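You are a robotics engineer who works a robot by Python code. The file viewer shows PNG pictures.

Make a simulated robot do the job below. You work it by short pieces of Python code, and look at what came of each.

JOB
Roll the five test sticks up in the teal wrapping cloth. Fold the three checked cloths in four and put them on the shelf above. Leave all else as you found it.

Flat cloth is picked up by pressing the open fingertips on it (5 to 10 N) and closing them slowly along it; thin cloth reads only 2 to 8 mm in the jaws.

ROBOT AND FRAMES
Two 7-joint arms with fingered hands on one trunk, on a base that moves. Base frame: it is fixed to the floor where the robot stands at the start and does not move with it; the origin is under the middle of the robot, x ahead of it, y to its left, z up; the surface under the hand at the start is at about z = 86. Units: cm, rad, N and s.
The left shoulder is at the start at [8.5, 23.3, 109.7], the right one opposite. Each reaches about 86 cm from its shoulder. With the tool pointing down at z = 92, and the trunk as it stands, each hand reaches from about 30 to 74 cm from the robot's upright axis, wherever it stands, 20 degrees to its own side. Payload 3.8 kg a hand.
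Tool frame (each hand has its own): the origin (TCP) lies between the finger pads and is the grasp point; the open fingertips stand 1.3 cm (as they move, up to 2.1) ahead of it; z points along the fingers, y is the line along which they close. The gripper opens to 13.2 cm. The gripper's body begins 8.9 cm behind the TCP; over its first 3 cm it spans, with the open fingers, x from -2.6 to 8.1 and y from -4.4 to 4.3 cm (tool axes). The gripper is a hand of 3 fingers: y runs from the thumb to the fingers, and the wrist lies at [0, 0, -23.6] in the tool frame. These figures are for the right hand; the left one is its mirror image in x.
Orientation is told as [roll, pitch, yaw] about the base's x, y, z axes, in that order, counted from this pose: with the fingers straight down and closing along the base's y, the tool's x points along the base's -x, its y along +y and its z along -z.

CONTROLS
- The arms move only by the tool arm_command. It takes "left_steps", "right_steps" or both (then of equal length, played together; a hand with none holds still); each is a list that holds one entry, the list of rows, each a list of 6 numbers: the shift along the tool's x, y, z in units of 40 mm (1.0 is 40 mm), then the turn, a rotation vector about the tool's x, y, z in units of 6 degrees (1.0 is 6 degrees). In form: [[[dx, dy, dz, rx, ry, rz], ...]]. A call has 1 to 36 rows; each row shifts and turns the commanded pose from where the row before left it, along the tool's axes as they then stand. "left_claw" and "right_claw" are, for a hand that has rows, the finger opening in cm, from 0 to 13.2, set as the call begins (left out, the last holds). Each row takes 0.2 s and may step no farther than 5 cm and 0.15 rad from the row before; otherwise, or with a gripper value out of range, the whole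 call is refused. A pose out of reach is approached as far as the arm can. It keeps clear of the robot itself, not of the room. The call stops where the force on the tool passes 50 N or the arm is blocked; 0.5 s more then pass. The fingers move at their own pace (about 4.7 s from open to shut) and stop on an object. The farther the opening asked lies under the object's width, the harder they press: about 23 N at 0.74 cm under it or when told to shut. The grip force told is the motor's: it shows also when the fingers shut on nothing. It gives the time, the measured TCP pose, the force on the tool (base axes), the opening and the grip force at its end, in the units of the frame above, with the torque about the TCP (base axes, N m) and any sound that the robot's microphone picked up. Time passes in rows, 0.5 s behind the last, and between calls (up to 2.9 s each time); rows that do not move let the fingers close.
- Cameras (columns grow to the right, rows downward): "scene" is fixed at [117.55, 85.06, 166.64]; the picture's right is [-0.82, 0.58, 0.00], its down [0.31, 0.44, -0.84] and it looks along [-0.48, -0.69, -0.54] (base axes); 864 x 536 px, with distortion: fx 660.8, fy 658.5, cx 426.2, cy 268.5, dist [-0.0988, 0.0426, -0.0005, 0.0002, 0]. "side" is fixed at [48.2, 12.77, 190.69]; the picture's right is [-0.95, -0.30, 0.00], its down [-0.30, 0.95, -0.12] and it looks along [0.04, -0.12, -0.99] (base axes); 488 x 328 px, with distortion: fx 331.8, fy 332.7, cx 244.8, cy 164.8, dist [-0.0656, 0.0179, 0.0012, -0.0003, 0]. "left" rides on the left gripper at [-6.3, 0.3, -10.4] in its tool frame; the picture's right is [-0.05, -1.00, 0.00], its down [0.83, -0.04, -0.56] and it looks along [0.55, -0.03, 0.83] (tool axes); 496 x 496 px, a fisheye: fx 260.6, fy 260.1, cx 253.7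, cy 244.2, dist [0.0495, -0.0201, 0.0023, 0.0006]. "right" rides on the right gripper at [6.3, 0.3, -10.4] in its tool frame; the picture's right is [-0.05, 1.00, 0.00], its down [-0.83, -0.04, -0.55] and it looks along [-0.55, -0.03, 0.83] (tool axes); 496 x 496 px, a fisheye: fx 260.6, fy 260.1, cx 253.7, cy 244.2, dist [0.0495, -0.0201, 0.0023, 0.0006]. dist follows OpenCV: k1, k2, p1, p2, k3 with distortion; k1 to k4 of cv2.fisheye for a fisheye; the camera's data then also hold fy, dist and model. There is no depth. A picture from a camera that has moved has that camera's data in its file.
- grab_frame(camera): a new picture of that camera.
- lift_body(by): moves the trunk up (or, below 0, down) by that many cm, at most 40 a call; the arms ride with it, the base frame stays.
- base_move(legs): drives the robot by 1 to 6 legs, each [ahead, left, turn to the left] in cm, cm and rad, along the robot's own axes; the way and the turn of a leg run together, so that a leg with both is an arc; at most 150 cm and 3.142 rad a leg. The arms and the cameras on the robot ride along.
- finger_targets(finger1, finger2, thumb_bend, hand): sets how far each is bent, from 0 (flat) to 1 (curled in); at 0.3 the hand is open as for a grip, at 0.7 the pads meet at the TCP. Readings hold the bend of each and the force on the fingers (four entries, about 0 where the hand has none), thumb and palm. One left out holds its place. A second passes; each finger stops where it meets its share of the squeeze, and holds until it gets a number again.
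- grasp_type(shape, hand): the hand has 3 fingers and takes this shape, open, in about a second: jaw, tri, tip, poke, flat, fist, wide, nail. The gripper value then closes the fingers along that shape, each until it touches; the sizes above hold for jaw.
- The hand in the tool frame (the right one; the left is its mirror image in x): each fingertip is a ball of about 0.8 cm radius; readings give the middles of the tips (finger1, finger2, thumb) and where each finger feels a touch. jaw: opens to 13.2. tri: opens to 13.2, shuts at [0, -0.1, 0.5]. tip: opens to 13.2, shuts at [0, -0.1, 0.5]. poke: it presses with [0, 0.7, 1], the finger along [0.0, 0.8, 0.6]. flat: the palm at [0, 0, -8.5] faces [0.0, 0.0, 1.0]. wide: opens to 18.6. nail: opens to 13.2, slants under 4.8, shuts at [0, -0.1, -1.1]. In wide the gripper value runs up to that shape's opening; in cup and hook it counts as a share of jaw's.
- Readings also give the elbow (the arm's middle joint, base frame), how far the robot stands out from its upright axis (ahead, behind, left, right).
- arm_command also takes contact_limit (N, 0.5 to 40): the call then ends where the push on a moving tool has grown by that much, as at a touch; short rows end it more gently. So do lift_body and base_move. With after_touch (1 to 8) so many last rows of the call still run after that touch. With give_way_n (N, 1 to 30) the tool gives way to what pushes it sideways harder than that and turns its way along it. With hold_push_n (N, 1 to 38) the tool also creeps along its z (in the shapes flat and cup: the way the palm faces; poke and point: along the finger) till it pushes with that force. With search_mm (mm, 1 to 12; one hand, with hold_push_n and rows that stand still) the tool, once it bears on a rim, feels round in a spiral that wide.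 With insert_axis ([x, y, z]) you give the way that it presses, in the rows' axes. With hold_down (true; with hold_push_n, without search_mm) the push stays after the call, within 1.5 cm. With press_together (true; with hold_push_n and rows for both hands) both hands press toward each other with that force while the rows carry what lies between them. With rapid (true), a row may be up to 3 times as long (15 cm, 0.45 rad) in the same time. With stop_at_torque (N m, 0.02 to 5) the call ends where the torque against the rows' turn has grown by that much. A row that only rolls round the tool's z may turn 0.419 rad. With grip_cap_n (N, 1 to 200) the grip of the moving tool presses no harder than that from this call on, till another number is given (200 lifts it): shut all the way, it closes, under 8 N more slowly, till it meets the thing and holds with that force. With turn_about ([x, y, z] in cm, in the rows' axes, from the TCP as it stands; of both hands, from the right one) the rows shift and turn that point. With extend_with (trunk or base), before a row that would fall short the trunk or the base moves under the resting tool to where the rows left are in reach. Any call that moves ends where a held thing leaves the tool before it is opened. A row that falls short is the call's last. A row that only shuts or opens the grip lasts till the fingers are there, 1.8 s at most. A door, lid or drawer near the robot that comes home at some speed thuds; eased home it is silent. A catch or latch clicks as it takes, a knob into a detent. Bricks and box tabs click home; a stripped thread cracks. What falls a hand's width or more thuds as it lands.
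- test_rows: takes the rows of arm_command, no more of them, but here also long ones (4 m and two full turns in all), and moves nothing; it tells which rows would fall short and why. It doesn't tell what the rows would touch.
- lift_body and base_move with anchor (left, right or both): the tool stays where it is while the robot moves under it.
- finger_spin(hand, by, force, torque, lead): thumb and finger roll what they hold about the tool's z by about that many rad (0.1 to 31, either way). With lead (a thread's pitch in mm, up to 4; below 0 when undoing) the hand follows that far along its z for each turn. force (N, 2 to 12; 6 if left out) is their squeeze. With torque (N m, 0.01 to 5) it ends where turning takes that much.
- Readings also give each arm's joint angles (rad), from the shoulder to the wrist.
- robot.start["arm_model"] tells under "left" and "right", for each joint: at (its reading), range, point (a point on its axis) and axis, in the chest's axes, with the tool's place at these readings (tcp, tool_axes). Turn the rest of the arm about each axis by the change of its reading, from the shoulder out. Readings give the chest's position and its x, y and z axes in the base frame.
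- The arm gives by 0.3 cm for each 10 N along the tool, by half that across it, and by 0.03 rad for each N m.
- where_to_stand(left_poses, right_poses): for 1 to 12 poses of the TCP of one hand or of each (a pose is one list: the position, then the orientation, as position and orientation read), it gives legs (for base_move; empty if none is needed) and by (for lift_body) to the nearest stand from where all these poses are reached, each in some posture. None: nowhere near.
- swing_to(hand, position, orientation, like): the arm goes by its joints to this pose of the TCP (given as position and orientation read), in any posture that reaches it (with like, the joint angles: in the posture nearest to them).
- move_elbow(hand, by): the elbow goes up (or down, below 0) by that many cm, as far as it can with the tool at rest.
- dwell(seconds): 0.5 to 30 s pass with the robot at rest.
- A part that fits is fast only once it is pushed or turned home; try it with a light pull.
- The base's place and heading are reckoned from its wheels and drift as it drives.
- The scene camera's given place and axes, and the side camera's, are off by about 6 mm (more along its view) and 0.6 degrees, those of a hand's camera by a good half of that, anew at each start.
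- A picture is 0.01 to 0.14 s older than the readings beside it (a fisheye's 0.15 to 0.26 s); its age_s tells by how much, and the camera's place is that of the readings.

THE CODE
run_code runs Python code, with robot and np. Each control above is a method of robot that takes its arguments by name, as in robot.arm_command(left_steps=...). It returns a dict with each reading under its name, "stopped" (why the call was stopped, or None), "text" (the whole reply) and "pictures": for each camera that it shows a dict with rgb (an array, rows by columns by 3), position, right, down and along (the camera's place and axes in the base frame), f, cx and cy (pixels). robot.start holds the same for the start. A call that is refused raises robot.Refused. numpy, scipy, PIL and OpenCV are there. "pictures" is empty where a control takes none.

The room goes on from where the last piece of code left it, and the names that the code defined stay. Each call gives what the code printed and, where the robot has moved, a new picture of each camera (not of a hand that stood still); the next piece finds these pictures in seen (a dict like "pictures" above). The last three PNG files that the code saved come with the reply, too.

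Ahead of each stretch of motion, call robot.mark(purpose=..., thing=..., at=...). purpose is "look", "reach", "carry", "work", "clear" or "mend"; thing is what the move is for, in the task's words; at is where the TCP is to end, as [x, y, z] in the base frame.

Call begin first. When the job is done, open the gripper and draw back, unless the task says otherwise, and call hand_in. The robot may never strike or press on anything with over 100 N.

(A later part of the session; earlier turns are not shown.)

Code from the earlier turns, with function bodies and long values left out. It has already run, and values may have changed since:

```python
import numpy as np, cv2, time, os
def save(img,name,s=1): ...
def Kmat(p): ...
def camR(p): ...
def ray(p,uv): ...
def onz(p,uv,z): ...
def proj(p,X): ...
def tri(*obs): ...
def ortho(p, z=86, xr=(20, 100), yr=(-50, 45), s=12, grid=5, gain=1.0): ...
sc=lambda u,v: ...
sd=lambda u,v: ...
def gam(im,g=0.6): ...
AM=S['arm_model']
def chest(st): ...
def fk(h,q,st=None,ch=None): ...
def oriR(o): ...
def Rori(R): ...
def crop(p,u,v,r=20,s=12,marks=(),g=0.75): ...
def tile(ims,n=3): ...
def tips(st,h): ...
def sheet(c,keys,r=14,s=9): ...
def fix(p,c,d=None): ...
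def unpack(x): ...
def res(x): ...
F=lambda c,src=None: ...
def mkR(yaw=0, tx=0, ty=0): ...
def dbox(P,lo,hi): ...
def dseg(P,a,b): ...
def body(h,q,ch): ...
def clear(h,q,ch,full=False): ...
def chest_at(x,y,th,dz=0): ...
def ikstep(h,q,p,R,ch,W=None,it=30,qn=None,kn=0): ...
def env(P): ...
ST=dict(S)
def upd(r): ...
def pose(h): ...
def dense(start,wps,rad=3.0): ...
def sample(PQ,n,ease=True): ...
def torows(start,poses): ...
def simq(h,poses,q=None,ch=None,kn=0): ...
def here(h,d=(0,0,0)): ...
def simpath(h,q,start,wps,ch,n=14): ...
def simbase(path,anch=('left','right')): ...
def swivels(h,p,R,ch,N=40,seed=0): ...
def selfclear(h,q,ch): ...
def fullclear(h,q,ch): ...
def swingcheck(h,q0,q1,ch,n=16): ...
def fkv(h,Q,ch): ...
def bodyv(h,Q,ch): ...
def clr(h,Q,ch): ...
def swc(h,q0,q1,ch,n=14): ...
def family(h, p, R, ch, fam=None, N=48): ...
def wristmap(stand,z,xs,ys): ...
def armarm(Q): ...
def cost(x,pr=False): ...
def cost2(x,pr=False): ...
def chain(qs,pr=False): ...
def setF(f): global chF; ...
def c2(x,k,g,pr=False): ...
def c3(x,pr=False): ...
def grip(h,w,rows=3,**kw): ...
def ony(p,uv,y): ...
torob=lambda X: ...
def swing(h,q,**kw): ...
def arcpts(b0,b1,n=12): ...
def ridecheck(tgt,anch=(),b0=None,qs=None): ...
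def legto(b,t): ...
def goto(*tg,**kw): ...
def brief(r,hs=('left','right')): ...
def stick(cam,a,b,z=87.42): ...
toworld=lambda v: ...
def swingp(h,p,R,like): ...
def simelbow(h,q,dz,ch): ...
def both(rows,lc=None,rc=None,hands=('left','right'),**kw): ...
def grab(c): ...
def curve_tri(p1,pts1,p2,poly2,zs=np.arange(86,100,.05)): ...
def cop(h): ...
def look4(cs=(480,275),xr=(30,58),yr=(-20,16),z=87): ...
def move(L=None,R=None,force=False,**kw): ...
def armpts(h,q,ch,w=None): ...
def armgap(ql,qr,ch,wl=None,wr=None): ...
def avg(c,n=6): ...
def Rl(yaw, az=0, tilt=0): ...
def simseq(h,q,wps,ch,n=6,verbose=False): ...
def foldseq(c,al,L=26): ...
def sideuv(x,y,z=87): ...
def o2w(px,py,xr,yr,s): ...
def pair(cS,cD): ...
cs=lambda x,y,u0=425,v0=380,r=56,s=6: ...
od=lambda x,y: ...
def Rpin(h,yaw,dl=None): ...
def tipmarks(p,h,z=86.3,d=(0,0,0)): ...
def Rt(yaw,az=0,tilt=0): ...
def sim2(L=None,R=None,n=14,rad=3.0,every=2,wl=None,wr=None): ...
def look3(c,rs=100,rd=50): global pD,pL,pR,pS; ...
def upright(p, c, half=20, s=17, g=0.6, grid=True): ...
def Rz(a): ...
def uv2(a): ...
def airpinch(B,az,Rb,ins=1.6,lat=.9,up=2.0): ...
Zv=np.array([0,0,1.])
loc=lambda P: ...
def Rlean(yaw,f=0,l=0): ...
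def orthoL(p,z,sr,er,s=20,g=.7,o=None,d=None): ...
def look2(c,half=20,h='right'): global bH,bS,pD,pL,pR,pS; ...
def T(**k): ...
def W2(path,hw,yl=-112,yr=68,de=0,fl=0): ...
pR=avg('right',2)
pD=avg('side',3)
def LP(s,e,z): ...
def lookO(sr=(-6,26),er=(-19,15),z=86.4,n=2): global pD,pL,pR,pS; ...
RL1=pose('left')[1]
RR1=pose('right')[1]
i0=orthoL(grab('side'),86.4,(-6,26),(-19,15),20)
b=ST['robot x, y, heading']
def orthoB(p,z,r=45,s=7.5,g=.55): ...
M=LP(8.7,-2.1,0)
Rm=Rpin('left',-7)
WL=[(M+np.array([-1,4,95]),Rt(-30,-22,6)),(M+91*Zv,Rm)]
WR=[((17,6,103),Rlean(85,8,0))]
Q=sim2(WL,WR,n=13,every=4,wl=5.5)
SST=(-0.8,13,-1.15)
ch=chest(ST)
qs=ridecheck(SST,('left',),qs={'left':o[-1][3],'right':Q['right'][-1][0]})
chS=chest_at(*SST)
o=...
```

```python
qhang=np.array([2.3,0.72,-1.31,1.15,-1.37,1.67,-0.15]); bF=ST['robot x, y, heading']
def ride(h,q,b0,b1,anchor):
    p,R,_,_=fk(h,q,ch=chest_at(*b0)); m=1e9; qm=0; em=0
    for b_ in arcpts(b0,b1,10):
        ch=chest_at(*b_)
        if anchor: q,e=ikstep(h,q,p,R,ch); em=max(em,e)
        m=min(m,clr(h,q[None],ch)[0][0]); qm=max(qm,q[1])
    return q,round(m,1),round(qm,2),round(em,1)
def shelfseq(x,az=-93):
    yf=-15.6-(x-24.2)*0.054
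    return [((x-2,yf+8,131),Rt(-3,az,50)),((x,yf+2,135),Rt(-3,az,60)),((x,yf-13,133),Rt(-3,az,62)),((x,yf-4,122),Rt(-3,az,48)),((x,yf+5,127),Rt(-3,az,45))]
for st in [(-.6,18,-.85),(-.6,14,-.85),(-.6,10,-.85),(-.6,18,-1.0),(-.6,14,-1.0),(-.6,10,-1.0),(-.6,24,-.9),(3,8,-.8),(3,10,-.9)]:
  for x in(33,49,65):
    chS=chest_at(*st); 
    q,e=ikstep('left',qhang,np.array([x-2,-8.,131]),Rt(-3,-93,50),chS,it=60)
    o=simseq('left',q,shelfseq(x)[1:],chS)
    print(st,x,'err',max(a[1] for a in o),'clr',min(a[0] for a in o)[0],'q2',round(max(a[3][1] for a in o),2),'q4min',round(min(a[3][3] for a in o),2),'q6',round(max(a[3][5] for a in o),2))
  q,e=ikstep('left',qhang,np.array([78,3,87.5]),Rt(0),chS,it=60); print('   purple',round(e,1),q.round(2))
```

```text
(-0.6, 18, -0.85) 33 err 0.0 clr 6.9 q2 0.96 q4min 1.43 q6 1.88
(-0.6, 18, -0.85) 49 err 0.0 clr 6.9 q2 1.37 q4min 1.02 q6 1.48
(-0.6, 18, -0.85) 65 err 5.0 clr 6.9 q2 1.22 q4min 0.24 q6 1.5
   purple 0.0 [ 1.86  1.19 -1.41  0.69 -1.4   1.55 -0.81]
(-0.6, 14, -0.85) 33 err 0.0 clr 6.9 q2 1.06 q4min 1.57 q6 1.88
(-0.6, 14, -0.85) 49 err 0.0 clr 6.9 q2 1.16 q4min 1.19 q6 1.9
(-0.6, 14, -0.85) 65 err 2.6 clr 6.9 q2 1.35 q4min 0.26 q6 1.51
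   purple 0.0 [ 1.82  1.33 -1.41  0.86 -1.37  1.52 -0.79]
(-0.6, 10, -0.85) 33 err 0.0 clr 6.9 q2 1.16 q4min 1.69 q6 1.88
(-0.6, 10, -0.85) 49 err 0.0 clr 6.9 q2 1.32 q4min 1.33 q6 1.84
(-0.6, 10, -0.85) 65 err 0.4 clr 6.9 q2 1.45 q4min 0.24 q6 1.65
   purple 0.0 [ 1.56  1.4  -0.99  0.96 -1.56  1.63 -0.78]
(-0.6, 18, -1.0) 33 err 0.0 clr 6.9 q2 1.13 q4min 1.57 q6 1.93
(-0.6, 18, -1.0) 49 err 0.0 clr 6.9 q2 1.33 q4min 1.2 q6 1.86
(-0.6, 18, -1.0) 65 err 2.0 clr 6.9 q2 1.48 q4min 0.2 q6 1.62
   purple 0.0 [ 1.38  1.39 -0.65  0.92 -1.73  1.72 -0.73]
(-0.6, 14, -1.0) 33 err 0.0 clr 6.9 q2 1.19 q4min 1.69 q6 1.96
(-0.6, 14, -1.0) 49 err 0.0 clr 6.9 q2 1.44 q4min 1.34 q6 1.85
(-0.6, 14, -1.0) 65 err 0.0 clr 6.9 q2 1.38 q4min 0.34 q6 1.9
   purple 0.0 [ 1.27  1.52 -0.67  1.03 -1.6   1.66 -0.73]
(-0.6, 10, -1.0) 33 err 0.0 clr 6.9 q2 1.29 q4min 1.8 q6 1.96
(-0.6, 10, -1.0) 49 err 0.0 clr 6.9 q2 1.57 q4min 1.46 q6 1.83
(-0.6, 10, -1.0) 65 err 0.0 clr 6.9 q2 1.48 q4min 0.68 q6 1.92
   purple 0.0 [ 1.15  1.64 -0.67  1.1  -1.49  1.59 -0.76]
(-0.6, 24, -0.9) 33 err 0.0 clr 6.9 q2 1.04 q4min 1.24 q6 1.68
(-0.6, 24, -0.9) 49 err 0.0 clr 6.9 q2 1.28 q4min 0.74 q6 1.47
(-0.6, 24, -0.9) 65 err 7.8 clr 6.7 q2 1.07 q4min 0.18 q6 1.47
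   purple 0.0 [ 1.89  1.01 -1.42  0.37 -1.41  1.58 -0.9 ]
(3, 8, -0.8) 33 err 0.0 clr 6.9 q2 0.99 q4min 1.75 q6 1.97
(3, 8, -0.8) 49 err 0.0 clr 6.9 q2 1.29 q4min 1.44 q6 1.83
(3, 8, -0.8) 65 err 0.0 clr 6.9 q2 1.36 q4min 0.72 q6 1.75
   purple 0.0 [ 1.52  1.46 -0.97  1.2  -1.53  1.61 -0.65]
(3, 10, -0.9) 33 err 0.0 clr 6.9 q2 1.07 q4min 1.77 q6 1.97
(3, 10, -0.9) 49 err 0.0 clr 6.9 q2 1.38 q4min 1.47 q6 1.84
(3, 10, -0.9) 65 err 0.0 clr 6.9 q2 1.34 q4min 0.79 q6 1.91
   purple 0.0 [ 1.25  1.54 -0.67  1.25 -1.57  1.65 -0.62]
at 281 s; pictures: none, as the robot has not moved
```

```python
chF=chest(ST); qr=np.array(ST['right_joint angles'])
def r2w(x,y,z,b=bF): return np.r_[np.array(b[:2])+Rz(np.degrees(b[2]))[:2,:2]@[x,y],z]
res=[]
for x,y in[(30,-22),(34,-14),(38,-8),(36,0),(42,-2),(44,6)]:
  for z in(100,112):
    for f,l in[(5,0),(20,20),(10,40)]:
        th=np.degrees(bF[2]); v=f*uv2(th)+l*uv2(th+90); R_=mkR(80,v[0],v[1])
        o=simseq('right',qr,[(r2w(x,y,z),R_)],chF)
        if o[0][1]>.3 or o[0][2]<.08: continue
        for dz in(0,8,16):
            q=simelbow('right',o[0][3],dz,chF) if dz else o[0][3]
            lo,hi=np.array(AM['right']['range']).T; mg=np.minimum(q-lo,hi-q).min()
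            cs=[round(float(clr('right',q[None],chest_at(*s))[0][0]),1) for s in[(-.6,20,-.87),(-.6,14,-.9),(-.6,10,-1.0)]]
            res.append((cs[1],cs,(x,y,z,f,l,dz),q.round(2),round(mg,2),fk('right',q,ch=chF)[2][3][2].round(0),round(float(clr('right',q[None],chF)[1][0]),1)))
for a in sorted(res,key=lambda a:-a[0])[:16]: print(a[1:])
print()
for a in sorted([a for a in res if a[2][-1]==0],key=lambda a:-a[0])[:6]: print(a[1:])
```

```text
([8.9, 3.1, -0.2], (30, -22, 112, 20, 20, 8), array([ 1.43,  2.47, -0.23,  2.36, -0.47,  1.19,  0.31]), np.float64(0.09), np.float64(127.0), 13.4)
([8.9, 3.1, -0.2], (30, -22, 112, 20, 20, 16), array([ 1.4 ,  2.55, -0.24,  2.36, -0.41,  1.16,  0.23]), np.float64(0.02), np.float64(128.0), 13.4)
([6.1, 0.8, -2.7], (36, 0, 100, 5, 0, 8), array([ 2.81,  0.83, -1.79,  2.06, -0.96,  1.19,  1.17]), np.float64(0.16), np.float64(133.0), 8.6)
([6.1, 0.8, 0.4], (36, 0, 100, 5, 0, 16), array([ 2.95,  0.79, -1.95,  2.06, -0.85,  1.07,  1.07]), np.float64(0.02), np.float64(136.0), 8.6)
([5.1, 0.6, -0.3], (36, 0, 112, 5, 0, 8), array([ 2.95,  0.87, -1.71,  1.82, -0.75,  1.46,  1.  ]), np.float64(0.02), np.float64(136.0), 9.2)
([5.1, 0.6, -0.3], (36, 0, 112, 5, 0, 16), array([ 2.95,  0.87, -1.71,  1.82, -0.75,  1.46,  1.  ]), np.float64(0.02), np.float64(136.0), 9.2)
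([5.7, -0.0, -3.3], (30, -22, 112, 10, 40, 0), array([ 2.4 ,  2.18, -1.22,  2.33, -0.55,  1.33,  0.43]), np.float64(0.19), np.float64(116.0), 13.3)
([5.7, -0.0, -3.3], (30, -22, 112, 10, 40, 8), array([ 1.56,  2.42, -0.62,  2.29, -0.24,  1.18,  0.05]), np.float64(0.15), np.float64(124.0), 13.3)
([5.8, 0.0, -2.9], (36, 0, 100, 20, 20, 16), array([ 2.95,  1.03, -1.95,  2.43, -1.42,  0.75,  1.53]), np.float64(0.02), np.float64(134.0), 8.5)
([5.6, -0.1, -3.3], (30, -22, 112, 10, 40, 16), array([ 1.39,  2.55, -0.56,  2.28, -0.1 ,  1.16, -0.14]), np.float64(0.02), np.float64(128.0), 13.2)
([4.3, -0.1, -3.1], (38, -8, 100, 5, 0, 16), array([ 2.95,  1.03, -2.06,  2.17, -0.92,  1.11,  0.95]), np.float64(0.02), np.float64(134.0), 12.1)
([2.6, -0.4, -3.2], (38, -8, 112, 5, 0, 8), array([ 2.95,  1.09, -1.78,  1.92, -0.8 ,  1.51,  0.88]), np.float64(0.02), np.float64(134.0), 12.5)
([2.6, -0.4, -3.2], (38, -8, 112, 5, 0, 16), array([ 2.95,  1.09, -1.78,  1.92, -0.8 ,  1.51,  0.88]), np.float64(0.02), np.float64(134.0), 12.5)
([2.0, -0.4, -3.7], (44, 6, 100, 10, 40, 16), array([ 2.88,  0.94, -2.23,  2.11, -0.62,  0.26,  0.57]), np.float64(0.08), np.float64(133.0), 15.7)
([3.6, -0.6, 0.1], (44, 6, 100, 20, 20, 16), array([ 2.95,  0.79, -2.08,  2.08, -1.23,  0.62,  1.27]), np.float64(0.02), np.float64(135.0), 13.7)
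([3.9, -0.8, -3.4], (36, 0, 112, 20, 20, 8), array([ 2.95,  1.15, -1.63,  2.19, -1.04,  1.11,  1.23]), np.float64(0.02), np.float64(134.0), 9.0)

([5.7, -0.0, -3.3], (30, -22, 112, 10, 40, 0), array([ 2.4 ,  2.18, -1.22,  2.33, -0.55,  1.33,  0.43]), np.float64(0.19), np.float64(116.0), 13.3)
([4.5, -1.5, -5.3], (36, 0, 112, 5, 0, 0), array([ 2.64,  0.85, -1.29,  1.81, -0.95,  1.7 ,  1.21]), np.float64(0.31), np.float64(130.0), 9.2)
([3.4, -1.6, -2.1], (30, -22, 112, 20, 20, 0), array([ 2.59,  1.98, -1.13,  2.42, -0.8 ,  1.52,  0.78]), np.float64(0.09), np.float64(119.0), 13.4)
([2.3, -1.9, -3.2], (44, 6, 112, 5, 0, 0), array([ 2.6 ,  0.62, -1.35,  1.4 , -1.08,  1.75,  1.  ]), np.float64(0.26), np.float64(128.0), 12.3)
([1.4, -2.6, -6.0], (44, 6, 100, 5, 0, 0), array([ 2.42,  0.63, -1.42,  1.65, -1.22,  1.54,  1.13]), np.float64(0.47), np.float64(123.0), 13.0)
([-0.1, -2.8, -6.5], (42, -2, 112, 5, 0, 0), array([ 2.59,  0.88, -1.34,  1.68, -1.03,  1.74,  1.03]), np.float64(0.27), np.float64(129.0), 14.7)
at 281 s; pictures: none, as the robot has not moved
```

```python
def shelfseq(x,az=-90):
    yf=-15.6-(x-24.2)*0.054
    return [((x-4,yf+13,126),Rt(-3,az,45)),((x,yf+3,134),Rt(-3,az,65)),((x,yf-12,131.5),Rt(-3,az,70)),((x,yf-4,122),Rt(-3,az,48)),((x,yf+5,127),Rt(-3,az,45))]
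parks=[]
for x,y,z,f,l in[(36,0,112,5,0),(33,-6,110,5,5),(30,-12,108,5,5),(28,-18,106,0,10),(32,-16,112,10,20),(34,2,106,0,0),(30,-22,106,5,15)]:
    th=np.degrees(bF[2]); v=f*uv2(th)+l*uv2(th+90); R_=mkR(80,v[0],v[1])
    o=simseq('right',qr,[(r2w(x,y,z),R_)],chF); q=o[0][3]
    print((x,y,z,f,l),r2w(x,y,z).round(1),o[0][:3],q.round(2),'self',clr('right',q[None],chF)[1][0].round(1),[ (ride('right',q,bF,s,False)[1],clear('right',q,chest_at(*s))[1:]) for s in[(-.6,21,-.95),(-.6,23,-1.0),(-.6,22,-1.1)]])
for st in[(-.6,21,-.95),(-.6,23,-1.0),(-.6,22,-1.1)]:
    for hp,hR in[(M+104*Zv,Rt(-7,-60,8)),(np.array([50,0,118.]),Rt(-3,-80,40))]:
        q0=simseq('left',np.array([2.07,0.61,-1.42,1.12,-1.44,1.55,-0.16]),[(hp,hR)],chF)[-1]
        q,m,qm,em=ride('left',q0[3],bF,st,True); print(st,hp,q0[1],'ride',m,qm,em,q.round(2))
        for x in(33,48,63):
            o=simseq('left',q,shelfseq(x),chest_at(*st)); print('    ',x,'err',max(a[1] for a in o),'clr',min(a[0] for a in o)[0],'q2',round(max(a[3][1] for a in o),2),'q4min',round(min(a[3][3] for a in o),2),'mg',min(a[2] for a in o))
```

```text
(36, 0, 112, 5, 0) [ 29.9  17.9 112. ] ((10.1, 'shelf', 'fore'), 0.0, np.float64(0.31)) [ 2.64  0.85 -1.29  1.81 -0.95  1.7   1.21] self 9.2 [(np.float64(4.0), ('wall', 'upper')), (np.float64(4.5), ('shelf', 'hand')), (np.float64(3.9), ('wall', 'upper'))]
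(33, -6, 110, 5, 5) [ 24.1  14.6 110. ] ((10.3, 'shelf', 'fore'), 0.0, np.float64(0.37)) [ 2.59  1.11 -1.25  2.11 -0.91  1.59  1.23] self 7.3 [(np.float64(2.3), ('wall', 'upper')), (np.float64(4.8), ('wall', 'upper')), (np.float64(5.3), ('wall', 'upper'))]
(30, -12, 108, 5, 5) [ 18.3  11.2 108. ] ((10.6, 'shelf', 'fore'), 0.0, np.float64(0.2)) [ 2.58  1.34 -1.23  2.31 -0.85  1.57  1.2 ] self 7.0 [(np.float64(1.4), ('wall', 'upper')), (np.float64(4.3), ('wall', 'upper')), (np.float64(5.5), ('wall', 'upper'))]
(28, -18, 106, 0, 10) [ 13.3   7.3 106. ] ((10.4, 'shelf', 'fore'), 0.0, np.float64(0.09)) [ 2.5   1.66 -1.23  2.42 -0.76  1.55  0.99] self 9.0 [(np.float64(2.2), ('wall', 'upper')), (np.float64(5.6), ('wall', 'upper')), (np.float64(7.6), ('wall', 'upper'))]
(32, -16, 112, 10, 20) [ 17.7   6.8 112. ] ((10.7, 'shelf', 'fore'), 0.0, np.float64(0.22)) [ 2.53  1.68 -1.16  2.3  -0.8   1.49  0.93] self 11.1 [(np.float64(2.8), ('wall', 'upper')), (np.float64(6.2), ('wall', 'upper')), (np.float64(8.2), ('wall', 'upper'))]
(34, 2, 106, 0, 0) [ 29.3  20.7 106. ] ((9.9, 'shelf', 'fore'), 0.0, np.float64(0.42)) [ 2.55  0.79 -1.31  1.9  -0.97  1.59  1.29] self 6.7 [(np.float64(4.8), ('wall', 'upper')), (np.float64(6.9), ('wall', 'upper')), (np.float64(6.3), ('wall', 'upper'))]
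(30, -22, 106, 5, 15) [ 12.8   2.8 106. ] ((10.3, 'shelf', 'fore'), 0.0, np.float64(0.09)) [ 2.45  1.89 -1.24  2.42 -0.81  1.53  0.76] self 13.0 [(np.float64(5.0), ('wall', 'upper')), (np.float64(8.7), ('wall', 'upper')), (np.float64(10.5), ('wall', 'cam'))]
(-0.6, 21, -0.95) [ 52.28    7.294 104.   ] 0.0 ride 11.0 1.85 0.0 [ 2.16  1.85 -1.23  2.06 -1.19  1.71  0.01]
     33 err 0.0 clr 6.9 q2 1.43 q4min 1.68 mg 0.31
     48 err 0.0 clr 6.9 q2 1.65 q4min 1.37 mg 0.31
     63 err 0.0 clr 6.9 q2 1.63 q4min 0.61 mg 0.31
(-0.6, 21, -0.95) [ 50.   0. 118.] 0.0 ride 10.9 1.86 0.0 [ 2.24  1.86 -0.97  2.02 -1.19  1.45  0.15]
     33 err 0.0 clr 6.9 q2 1.4 q4min 1.67 mg 0.39
     48 err 0.0 clr 6.9 q2 1.64 q4min 1.36 mg 0.48
     63 err 0.0 clr 6.9 q2 1.62 q4min 0.61 mg 0.44
(-0.6, 23, -1.0) [ 52.28    7.294 104.   ] 0.0 ride 10.9 1.87 0.0 [ 2.16  1.87 -1.23  2.06 -1.2   1.71  0.03]
     33 err 0.0 clr 6.9 q2 1.43 q4min 1.65 mg 0.3
     48 err 0.0 clr 6.9 q2 1.66 q4min 1.34 mg 0.3
     63 err 0.0 clr 6.9 q2 1.65 q4min 0.57 mg 0.3
(-0.6, 23, -1.0) [ 50.   0. 118.] 0.0 ride 10.9 1.88 0.0 [ 2.24  1.88 -0.99  2.02 -1.21  1.46  0.18]
     33 err 0.0 clr 6.9 q2 1.41 q4min 1.65 mg 0.39
     48 err 0.0 clr 6.9 q2 1.65 q4min 1.34 mg 0.47
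     63 err 0.0 clr 6.9 q2 1.64 q4min 0.57 mg 0.44
(-0.6, 22, -1.1) [ 52.28    7.294 104.   ] 0.0 ride 10.8 2.07 0.0 [ 2.16  2.07 -1.23  2.13 -1.17  1.74  0.01]
     33 err 0.0 clr 6.9 q2 1.52 q4min 1.77 mg 0.27
     48 err 0.0 clr 6.9 q2 1.81 q4min 1.48 mg 0.27
     63 err 0.0 clr 6.9 q2 1.82 q4min 0.85 mg 0.28
(-0.6, 22, -1.1) [ 50.   0. 118.] 0.0 ride 10.9 2.06 0.0 [ 2.26  2.06 -0.98  2.07 -1.16  1.5   0.16]
     33 err 0.0 clr 6.9 q2 1.5 q4min 1.77 mg 0.32
     48 err 0.0 clr 6.9 q2 1.8 q4min 1.48 mg 0.41
     63 err 0.0 clr 6.9 q2 1.82 q4min 0.85 mg 0.41
at 281 s; pictures: none, as the robot has not moved
```

```python
SST=(-0.6,23,-1.0)
th=np.degrees(bF[2]); v=8*uv2(th)+14*uv2(th+90); RPARK=(r2w(31,-15,109),mkR(80,v[0],v[1]))
WR=[RPARK]; WL=[(M+np.array([-1,4,95]),Rt(-30,-22,6)),(M+90.8*Zv,Rm)]
Q=sim2(WL,WR,n=14,every=7,wl=5.5)
print(ride('right',Q['right'][-1][0],bF,SST,False))
robot.mark(purpose='reach',thing='pink checked cloth',at=[52.3,7.3,87.7])
r=move(L=WL,R=WR,n=14,lc=5.5)
pL=avg('left',2); pS=avg('scene',2)
save(tile([crop(pL,248,220,r=170,s=2,g=.6,marks=tipmarks(pL,'left',86.5)),crop(pS,470,320,r=68,s=5,g=.6,marks=tipmarks(pS,'left',86.5))],2),'a.png')
```

```text
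l [50. 15. 96.] q[ 2.17  0.91 -1.36  1.65 -1.49  1.61 -0.68] e0.0 (8.2, 'beak', 'upper') self17 | r [ 27.   5. 105.] q[ 2.42  1.41 -1.33  2.27 -1.22  1.42  1.1 ] e0.0 (12.5, 'shelf', 'cam') self16 |  (16.4, 'hand', 'fing')
l [52.  7. 91.] q[ 2.12  0.62 -1.4   1.1  -1.41  1.6  -0.17] e0.0 (8.2, 'beak', 'upper') self14 | r [ 17.   8. 109.] q[ 2.54  1.59 -1.19  2.36 -0.84  1.5   1.03] e0.0 (12.6, 'wall', 'upper') self9 |  (26.7, 'fore', 'fing')
(array([ 2.535,  1.585, -1.19 ,  2.36 , -0.84 ,  1.499,  1.033]), np.float64(5.2), np.float64(1.59), 0)
t 284.6 stopped: None
  left [52.4   7.27 90.69] [ 1.1  0.  -6.8] F [0.0, -0.7, 0.0] w 5.42 gf 0.1 elb [ 48.  36. 114.] q [ 2.11  0.61 -1.4   1.09 -1.42  1.6  -0.18] (8.3, 'beak', 'upper')
  right [ 17.55   8.18 109.09] [-12.8  -9.4  80.7] F [0.2, -0.2, -0.5] w 2.4 gf 0.0 elb [ -8. -16. 124.] q [ 2.51  1.57 -1.16  2.36 -0.85  1.51  1.05] (12.6, 'wall', 'upper')
at 285 s; pictures: scene, right, left, side, a.png
```

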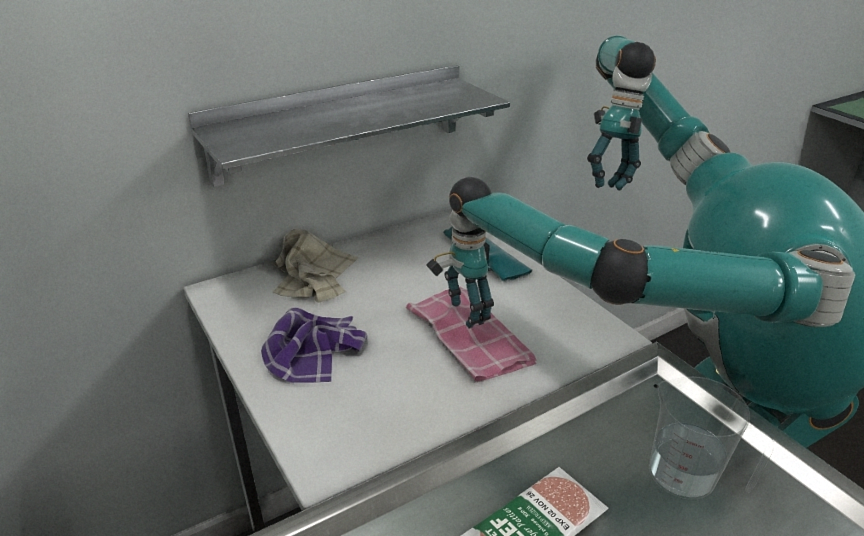

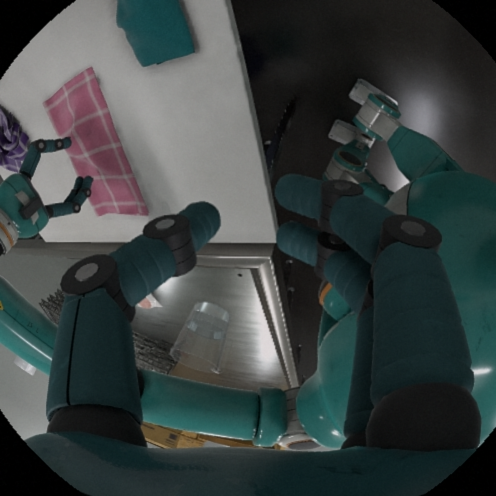

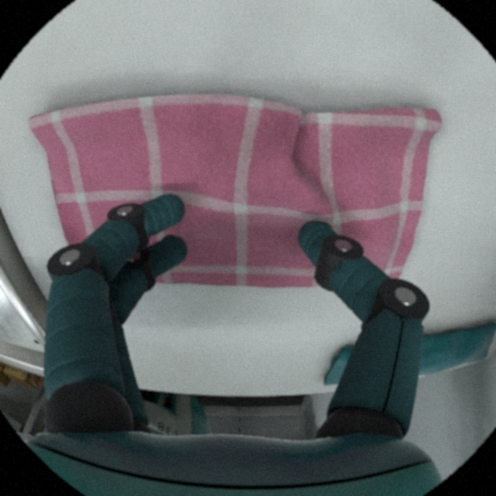

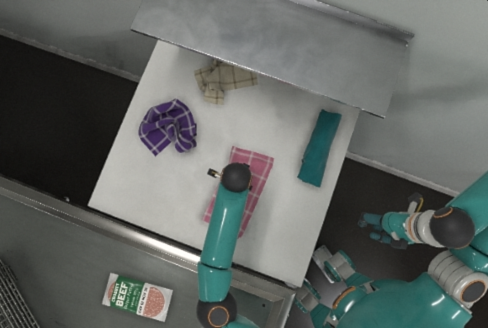

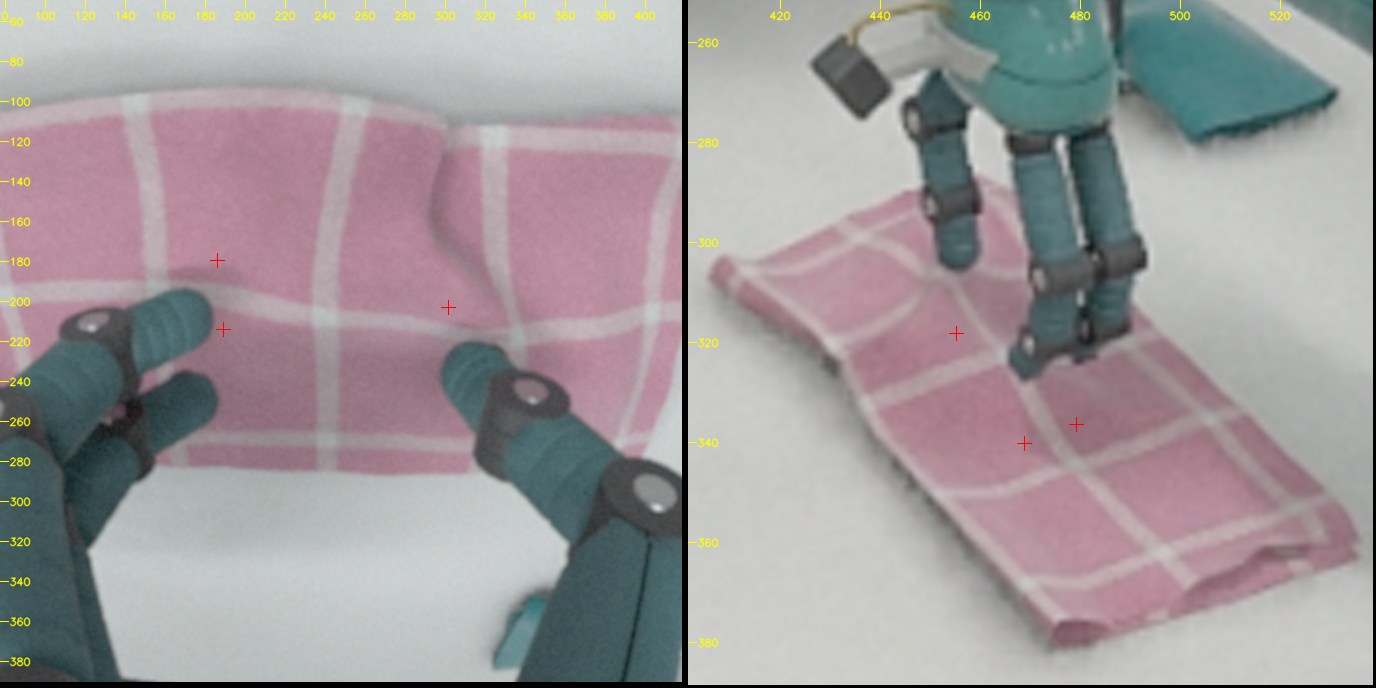

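```python
r=move(L=[(M+np.array([.05,.3,87.95]),Rm)],n=3)
r=both(4,hands=('left',),hold_push_n=8); c_=cop('left'); print('cop',c_)
i0=crop(grab('left'),248,220,r=170,s=2,g=.6)
if abs(c_[1])<2.2:
    r=both(12,lc=0,hands=('left',),hold_push_n=8); print(ST['left_fingertips'])
pL=avg('left',2); pS=avg('scene',2); pD=avg('side',2); pR=avg('right',2)
save(tile([i0,crop(pL,248,220,r=170,s=2,g=.6),crop(pS,470,320,r=68,s=5,g=.6),crop(pR,95,140,r=85,s=4,g=.6)],2),'a.png')
```

```text
t 285.6 stopped: None
  left [52.33  7.54 87.99] [ 0.5 -0.2 -7. ] F [0.3, -0.2, -0.1] w 5.42 gf 0.1 elb [ 48.  37. 112.] q [ 2.07  0.62 -1.41  1.14 -1.44  1.54 -0.16] (7.3, 'beak', 'upper')
t 286.9 stopped: None
  left [52.3   7.53 87.39] [ 0.6 -0.4 -7. ] F [0.8, -0.1, 8.4] w 5.49 gf 0.1 elb [ 48.  37. 112.] q [ 2.06  0.62 -1.41  1.13 -1.45  1.54 -0.16] (7.2, 'beak', 'upper')
cop [0.17 2.27]
at 287 s; pictures: scene, left, side, a.png
```

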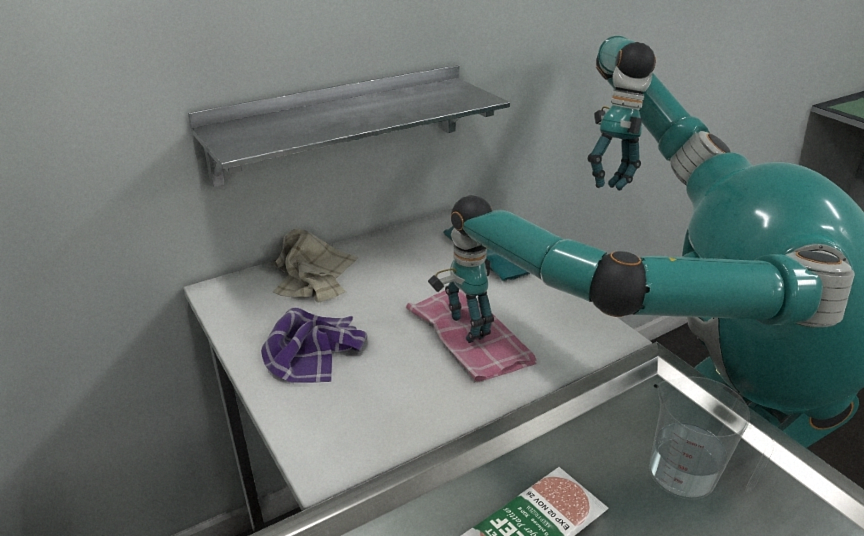

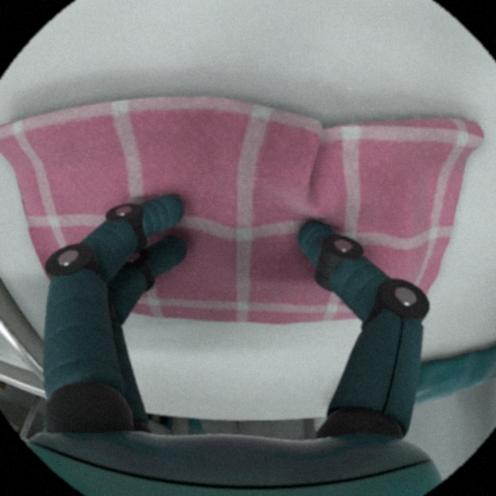

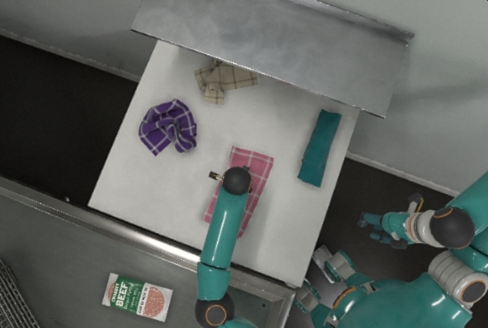

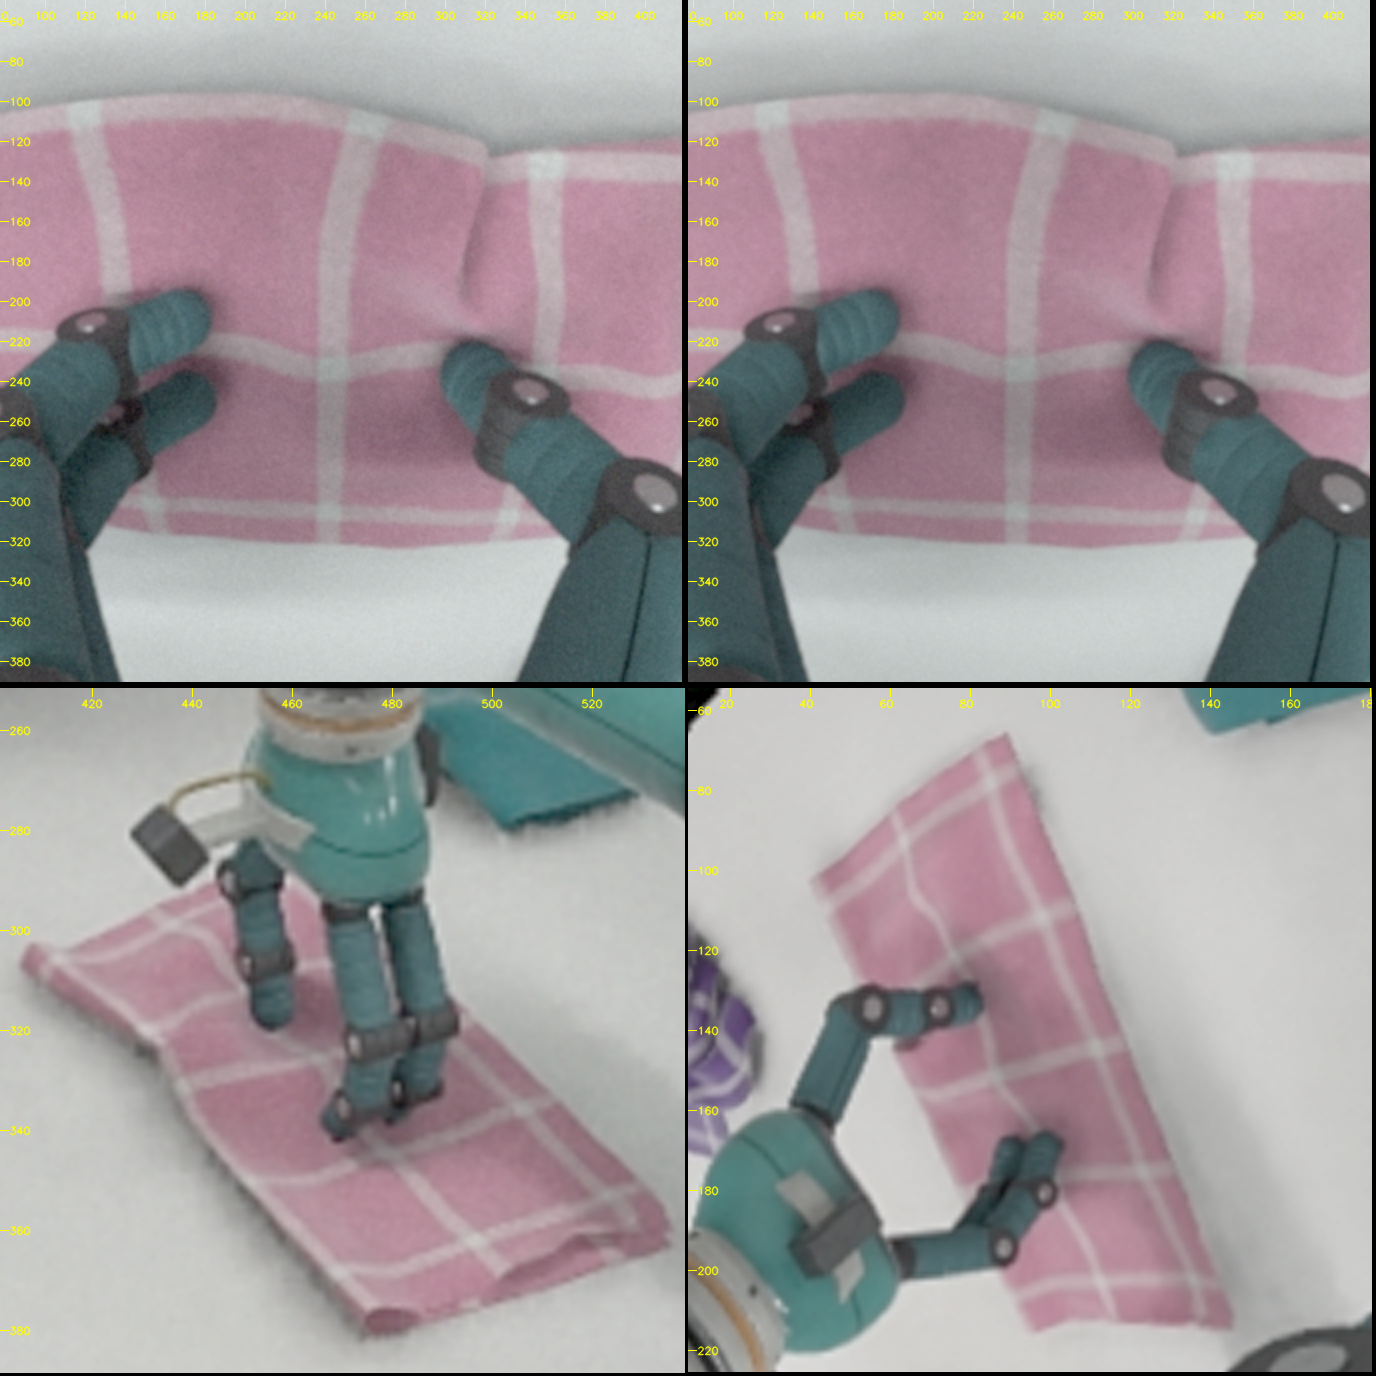

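```python
def tiltpress(h,deg,n=8):
    r=upd(robot.arm_command(**{h+'_steps':[[[0,0,0,-deg/6,0,0]]+[[0.]*6]*2]},hold_push_n=n)); brief(r,(h,)); print('cop',cop(h))
tiltpress('left',.6)
if abs(cop('left')[1])<1.6:
    r=both(12,lc=0,hands=('left',),hold_push_n=8); print(ST['left_fingertips'])
pL=avg('left',2); pS=avg('scene',2); pD=avg('side',2); pR=avg('right',2)
save(tile([crop(pD,238,190,r=48,s=7,g=.8),crop(pL,248,220,r=170,s=2,g=.6),crop(pS,470,320,r=68,s=5,g=.6),crop(pR,95,140,r=85,s=4,g=.6)],2),'a.png')
```

```text
t 287.8 stopped: None
  left [52.31  7.53 87.4 ] [ 1.1 -0.2 -7. ] F [0.9, 0.2, 9.1] w 5.51 gf 0.0 elb [ 48.  37. 112.] q [ 2.06  0.61 -1.42  1.12 -1.45  1.55 -0.16] (7.3, 'beak', 'upper')
cop [ 0.87 -0.36]
t 293.4 stopped: None
  left [52.26  7.53 87.37] [ 1.  -0.2 -7.1] F [-0.2, -1.0, 8.5] w 0.2 gf 22.6 elb [ 48.  37. 112.] q [ 2.06  0.61 -1.41  1.13 -1.45  1.54 -0.16] (7.3, 'beak', 'upper')
[[-1.15, 0.56, 0.49], [1.21, 0.53, 0.42], [-0.03, -1.02, 0.3]]
at 293 s; pictures: scene, left, side, a.png
```

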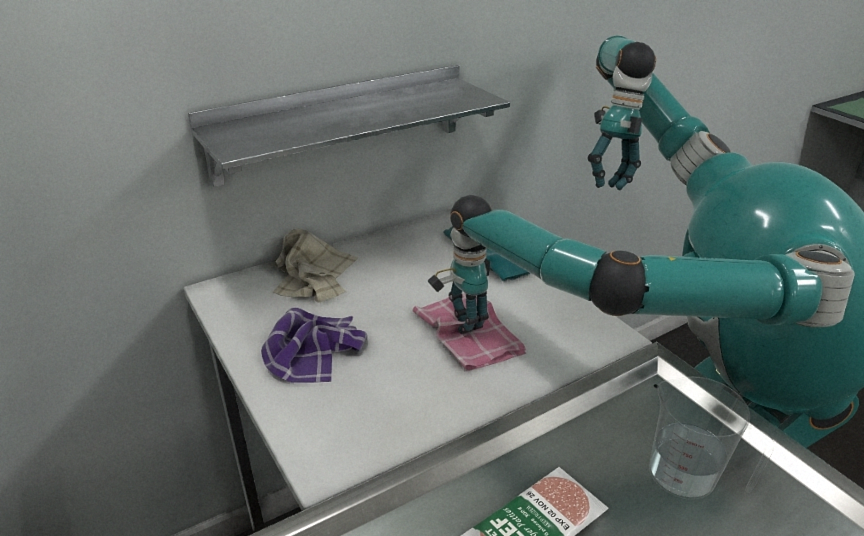

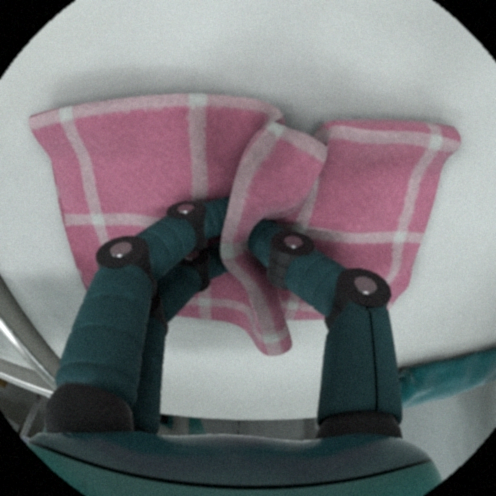

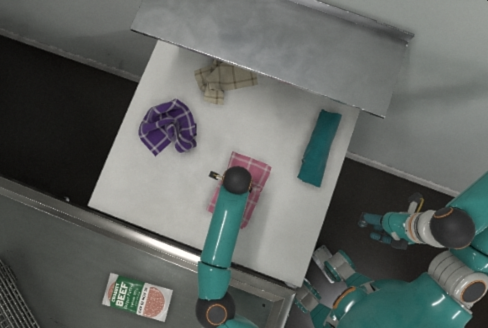

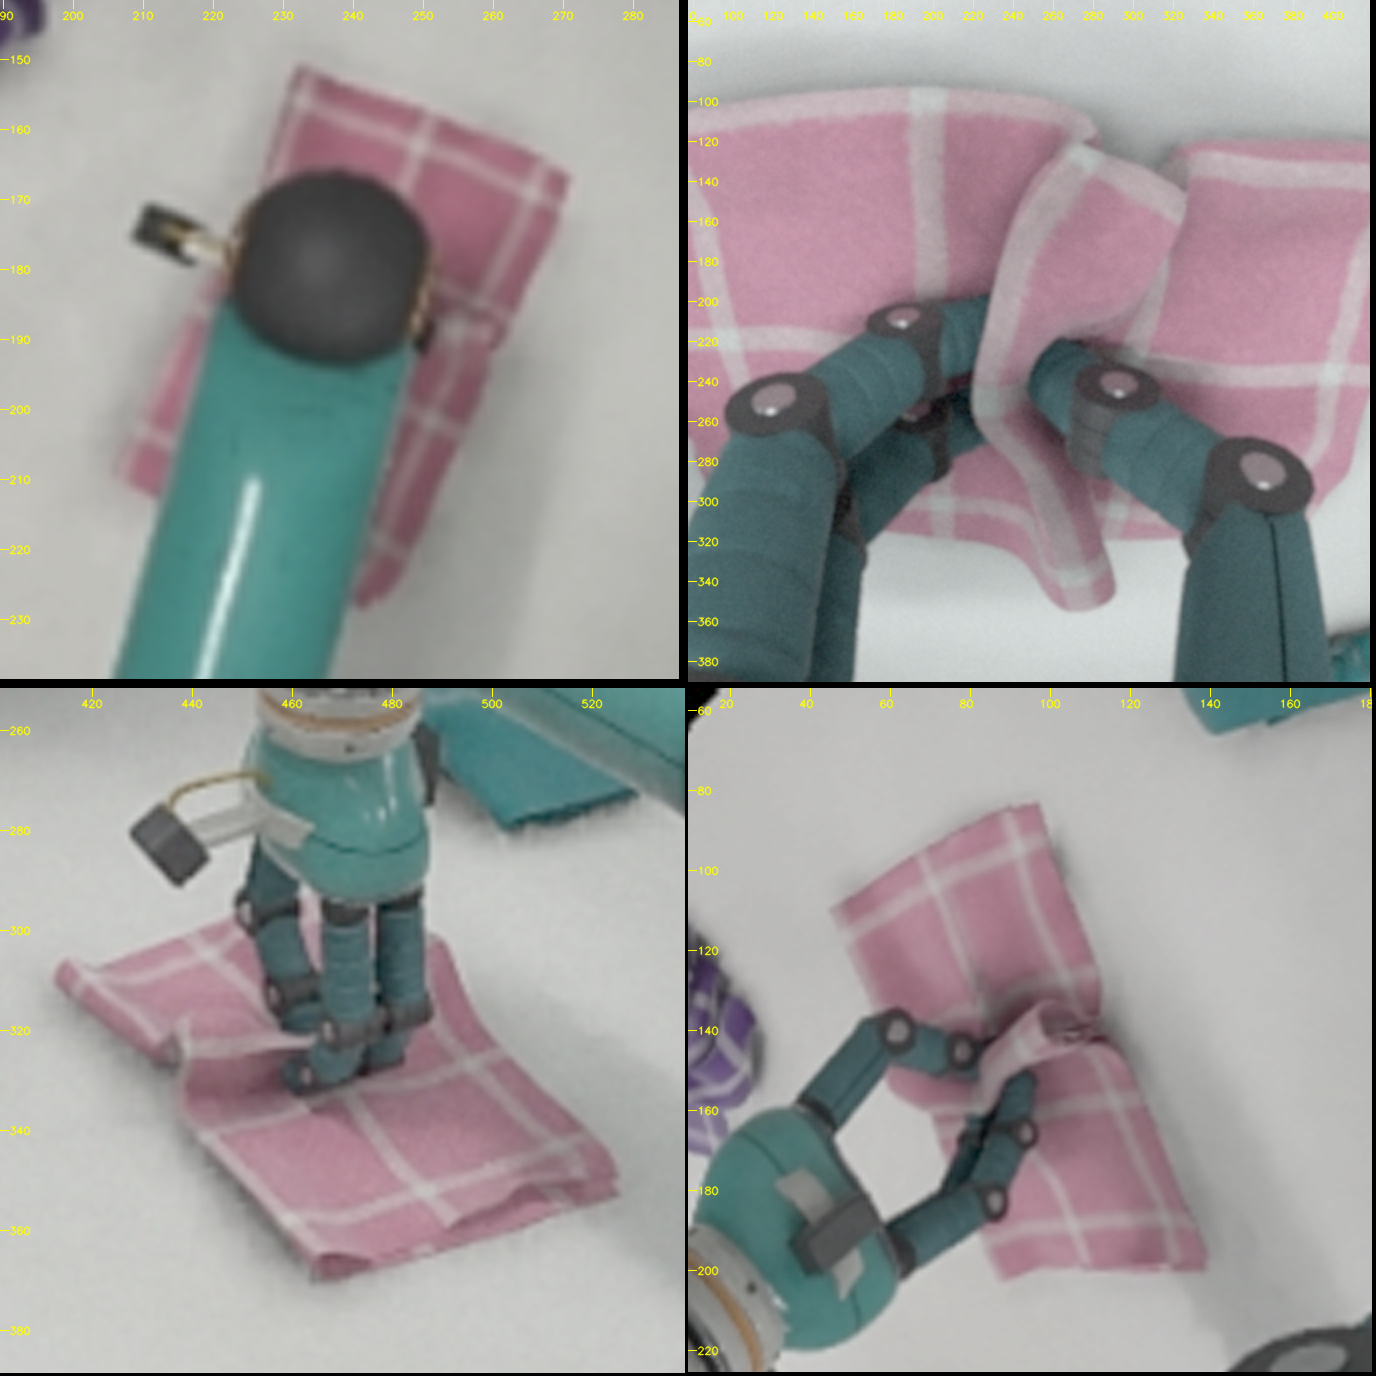

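```python
def conv(p,R,b0,b1):
    A=Rz(np.degrees(b1[2]-b0[2])); return A@(np.array(p,float)-[b0[0],b0[1],0])+[b1[0],b1[1],0],A@R
pr_,Rr_=conv((42,-4,117),Rt(-3,-85,30),SST,bF); print(pr_)
WL=[(M+np.array([0,.8,100]),Rt(-5,-80,3)),(pr_,Rr_)]
Q=sim2(WL,None,n=14,every=3)
print(ride('left',Q['left'][-1][0],bF,SST,False),armgap(Q['left'][-1][0],ST['right_joint angles'],chest(ST)))
robot.mark(purpose='work',thing='pink checked cloth',at=[float(v) for v in pr_.round(1)])
r=move(L=WL,n=15,hold=2)
c=pr_-np.array([0,0,5]); pL=avg('left',2); pS=avg('scene',2); pD=avg('side',2); pR=avg('right',2)
a=proj(pS,c[None])[0]; b_=proj(pD,c[None])[0]; d_=proj(pR,c[None])[0]
save(tile([crop(pD,*b_,r=48,s=7,g=.8),crop(pL,248,220,r=170,s=2,g=.6),crop(pS,*a,r=68,s=5,g=.6),crop(pR,*d_,r=85,s=4,g=.6)],2),'a.png')
```

```text
[ 49.702  30.327 117.   ]
l [52.  8. 96.] q[ 2.17  0.67 -1.36  1.14 -1.39  1.63 -0.14] e0.0 (9.1, 'beak', 'upper') self14 |  (26.6, 'hand', 'fing')
l [ 52.  12. 103.] q[ 2.24  0.89 -1.28  1.39 -1.34  1.65  0.03] e0.0 (9.6, 'beak', 'upper') self16 |  (26.3, 'hand', 'fing')
l [ 51.  20. 109.] q[ 2.27  1.2  -1.19  1.74 -1.29  1.61  0.26] e0.0 (10.0, 'beak', 'upper') self19 |  (28.7, 'hand', 'fing')
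l [ 50.  27. 115.] q[ 2.33  1.48 -1.09  1.94 -1.22  1.6   0.41] e0.0 (11.2, 'beak', 'upper') self20 |  (32.8, 'fing', 'fing')
l [ 50.  30. 117.] q[ 2.36  1.58 -1.05  1.99 -1.19  1.61  0.44] e0.0 (11.7, 'beak', 'upper') self21 |  (33.9, 'upper', 'upper')
(array([ 2.358,  1.585, -1.048,  1.99 , -1.192,  1.606,  0.445]), np.float64(5.4), np.float64(1.58), 0) (33.9, 'upper', 'upper')
t 297.0 stopped: None
  left [ 49.76  30.3  116.57] [-29.3  -3.9  22. ] F [-0.1, -1.0, 0.1] w 0.07 gf 22.8 elb [ 46.  66. 122.] q [ 2.34  1.58 -1.03  2.   -1.2   1.61  0.45] (11.5, 'beak', 'upper')
at 297 s; pictures: scene, left, side, a.png
```

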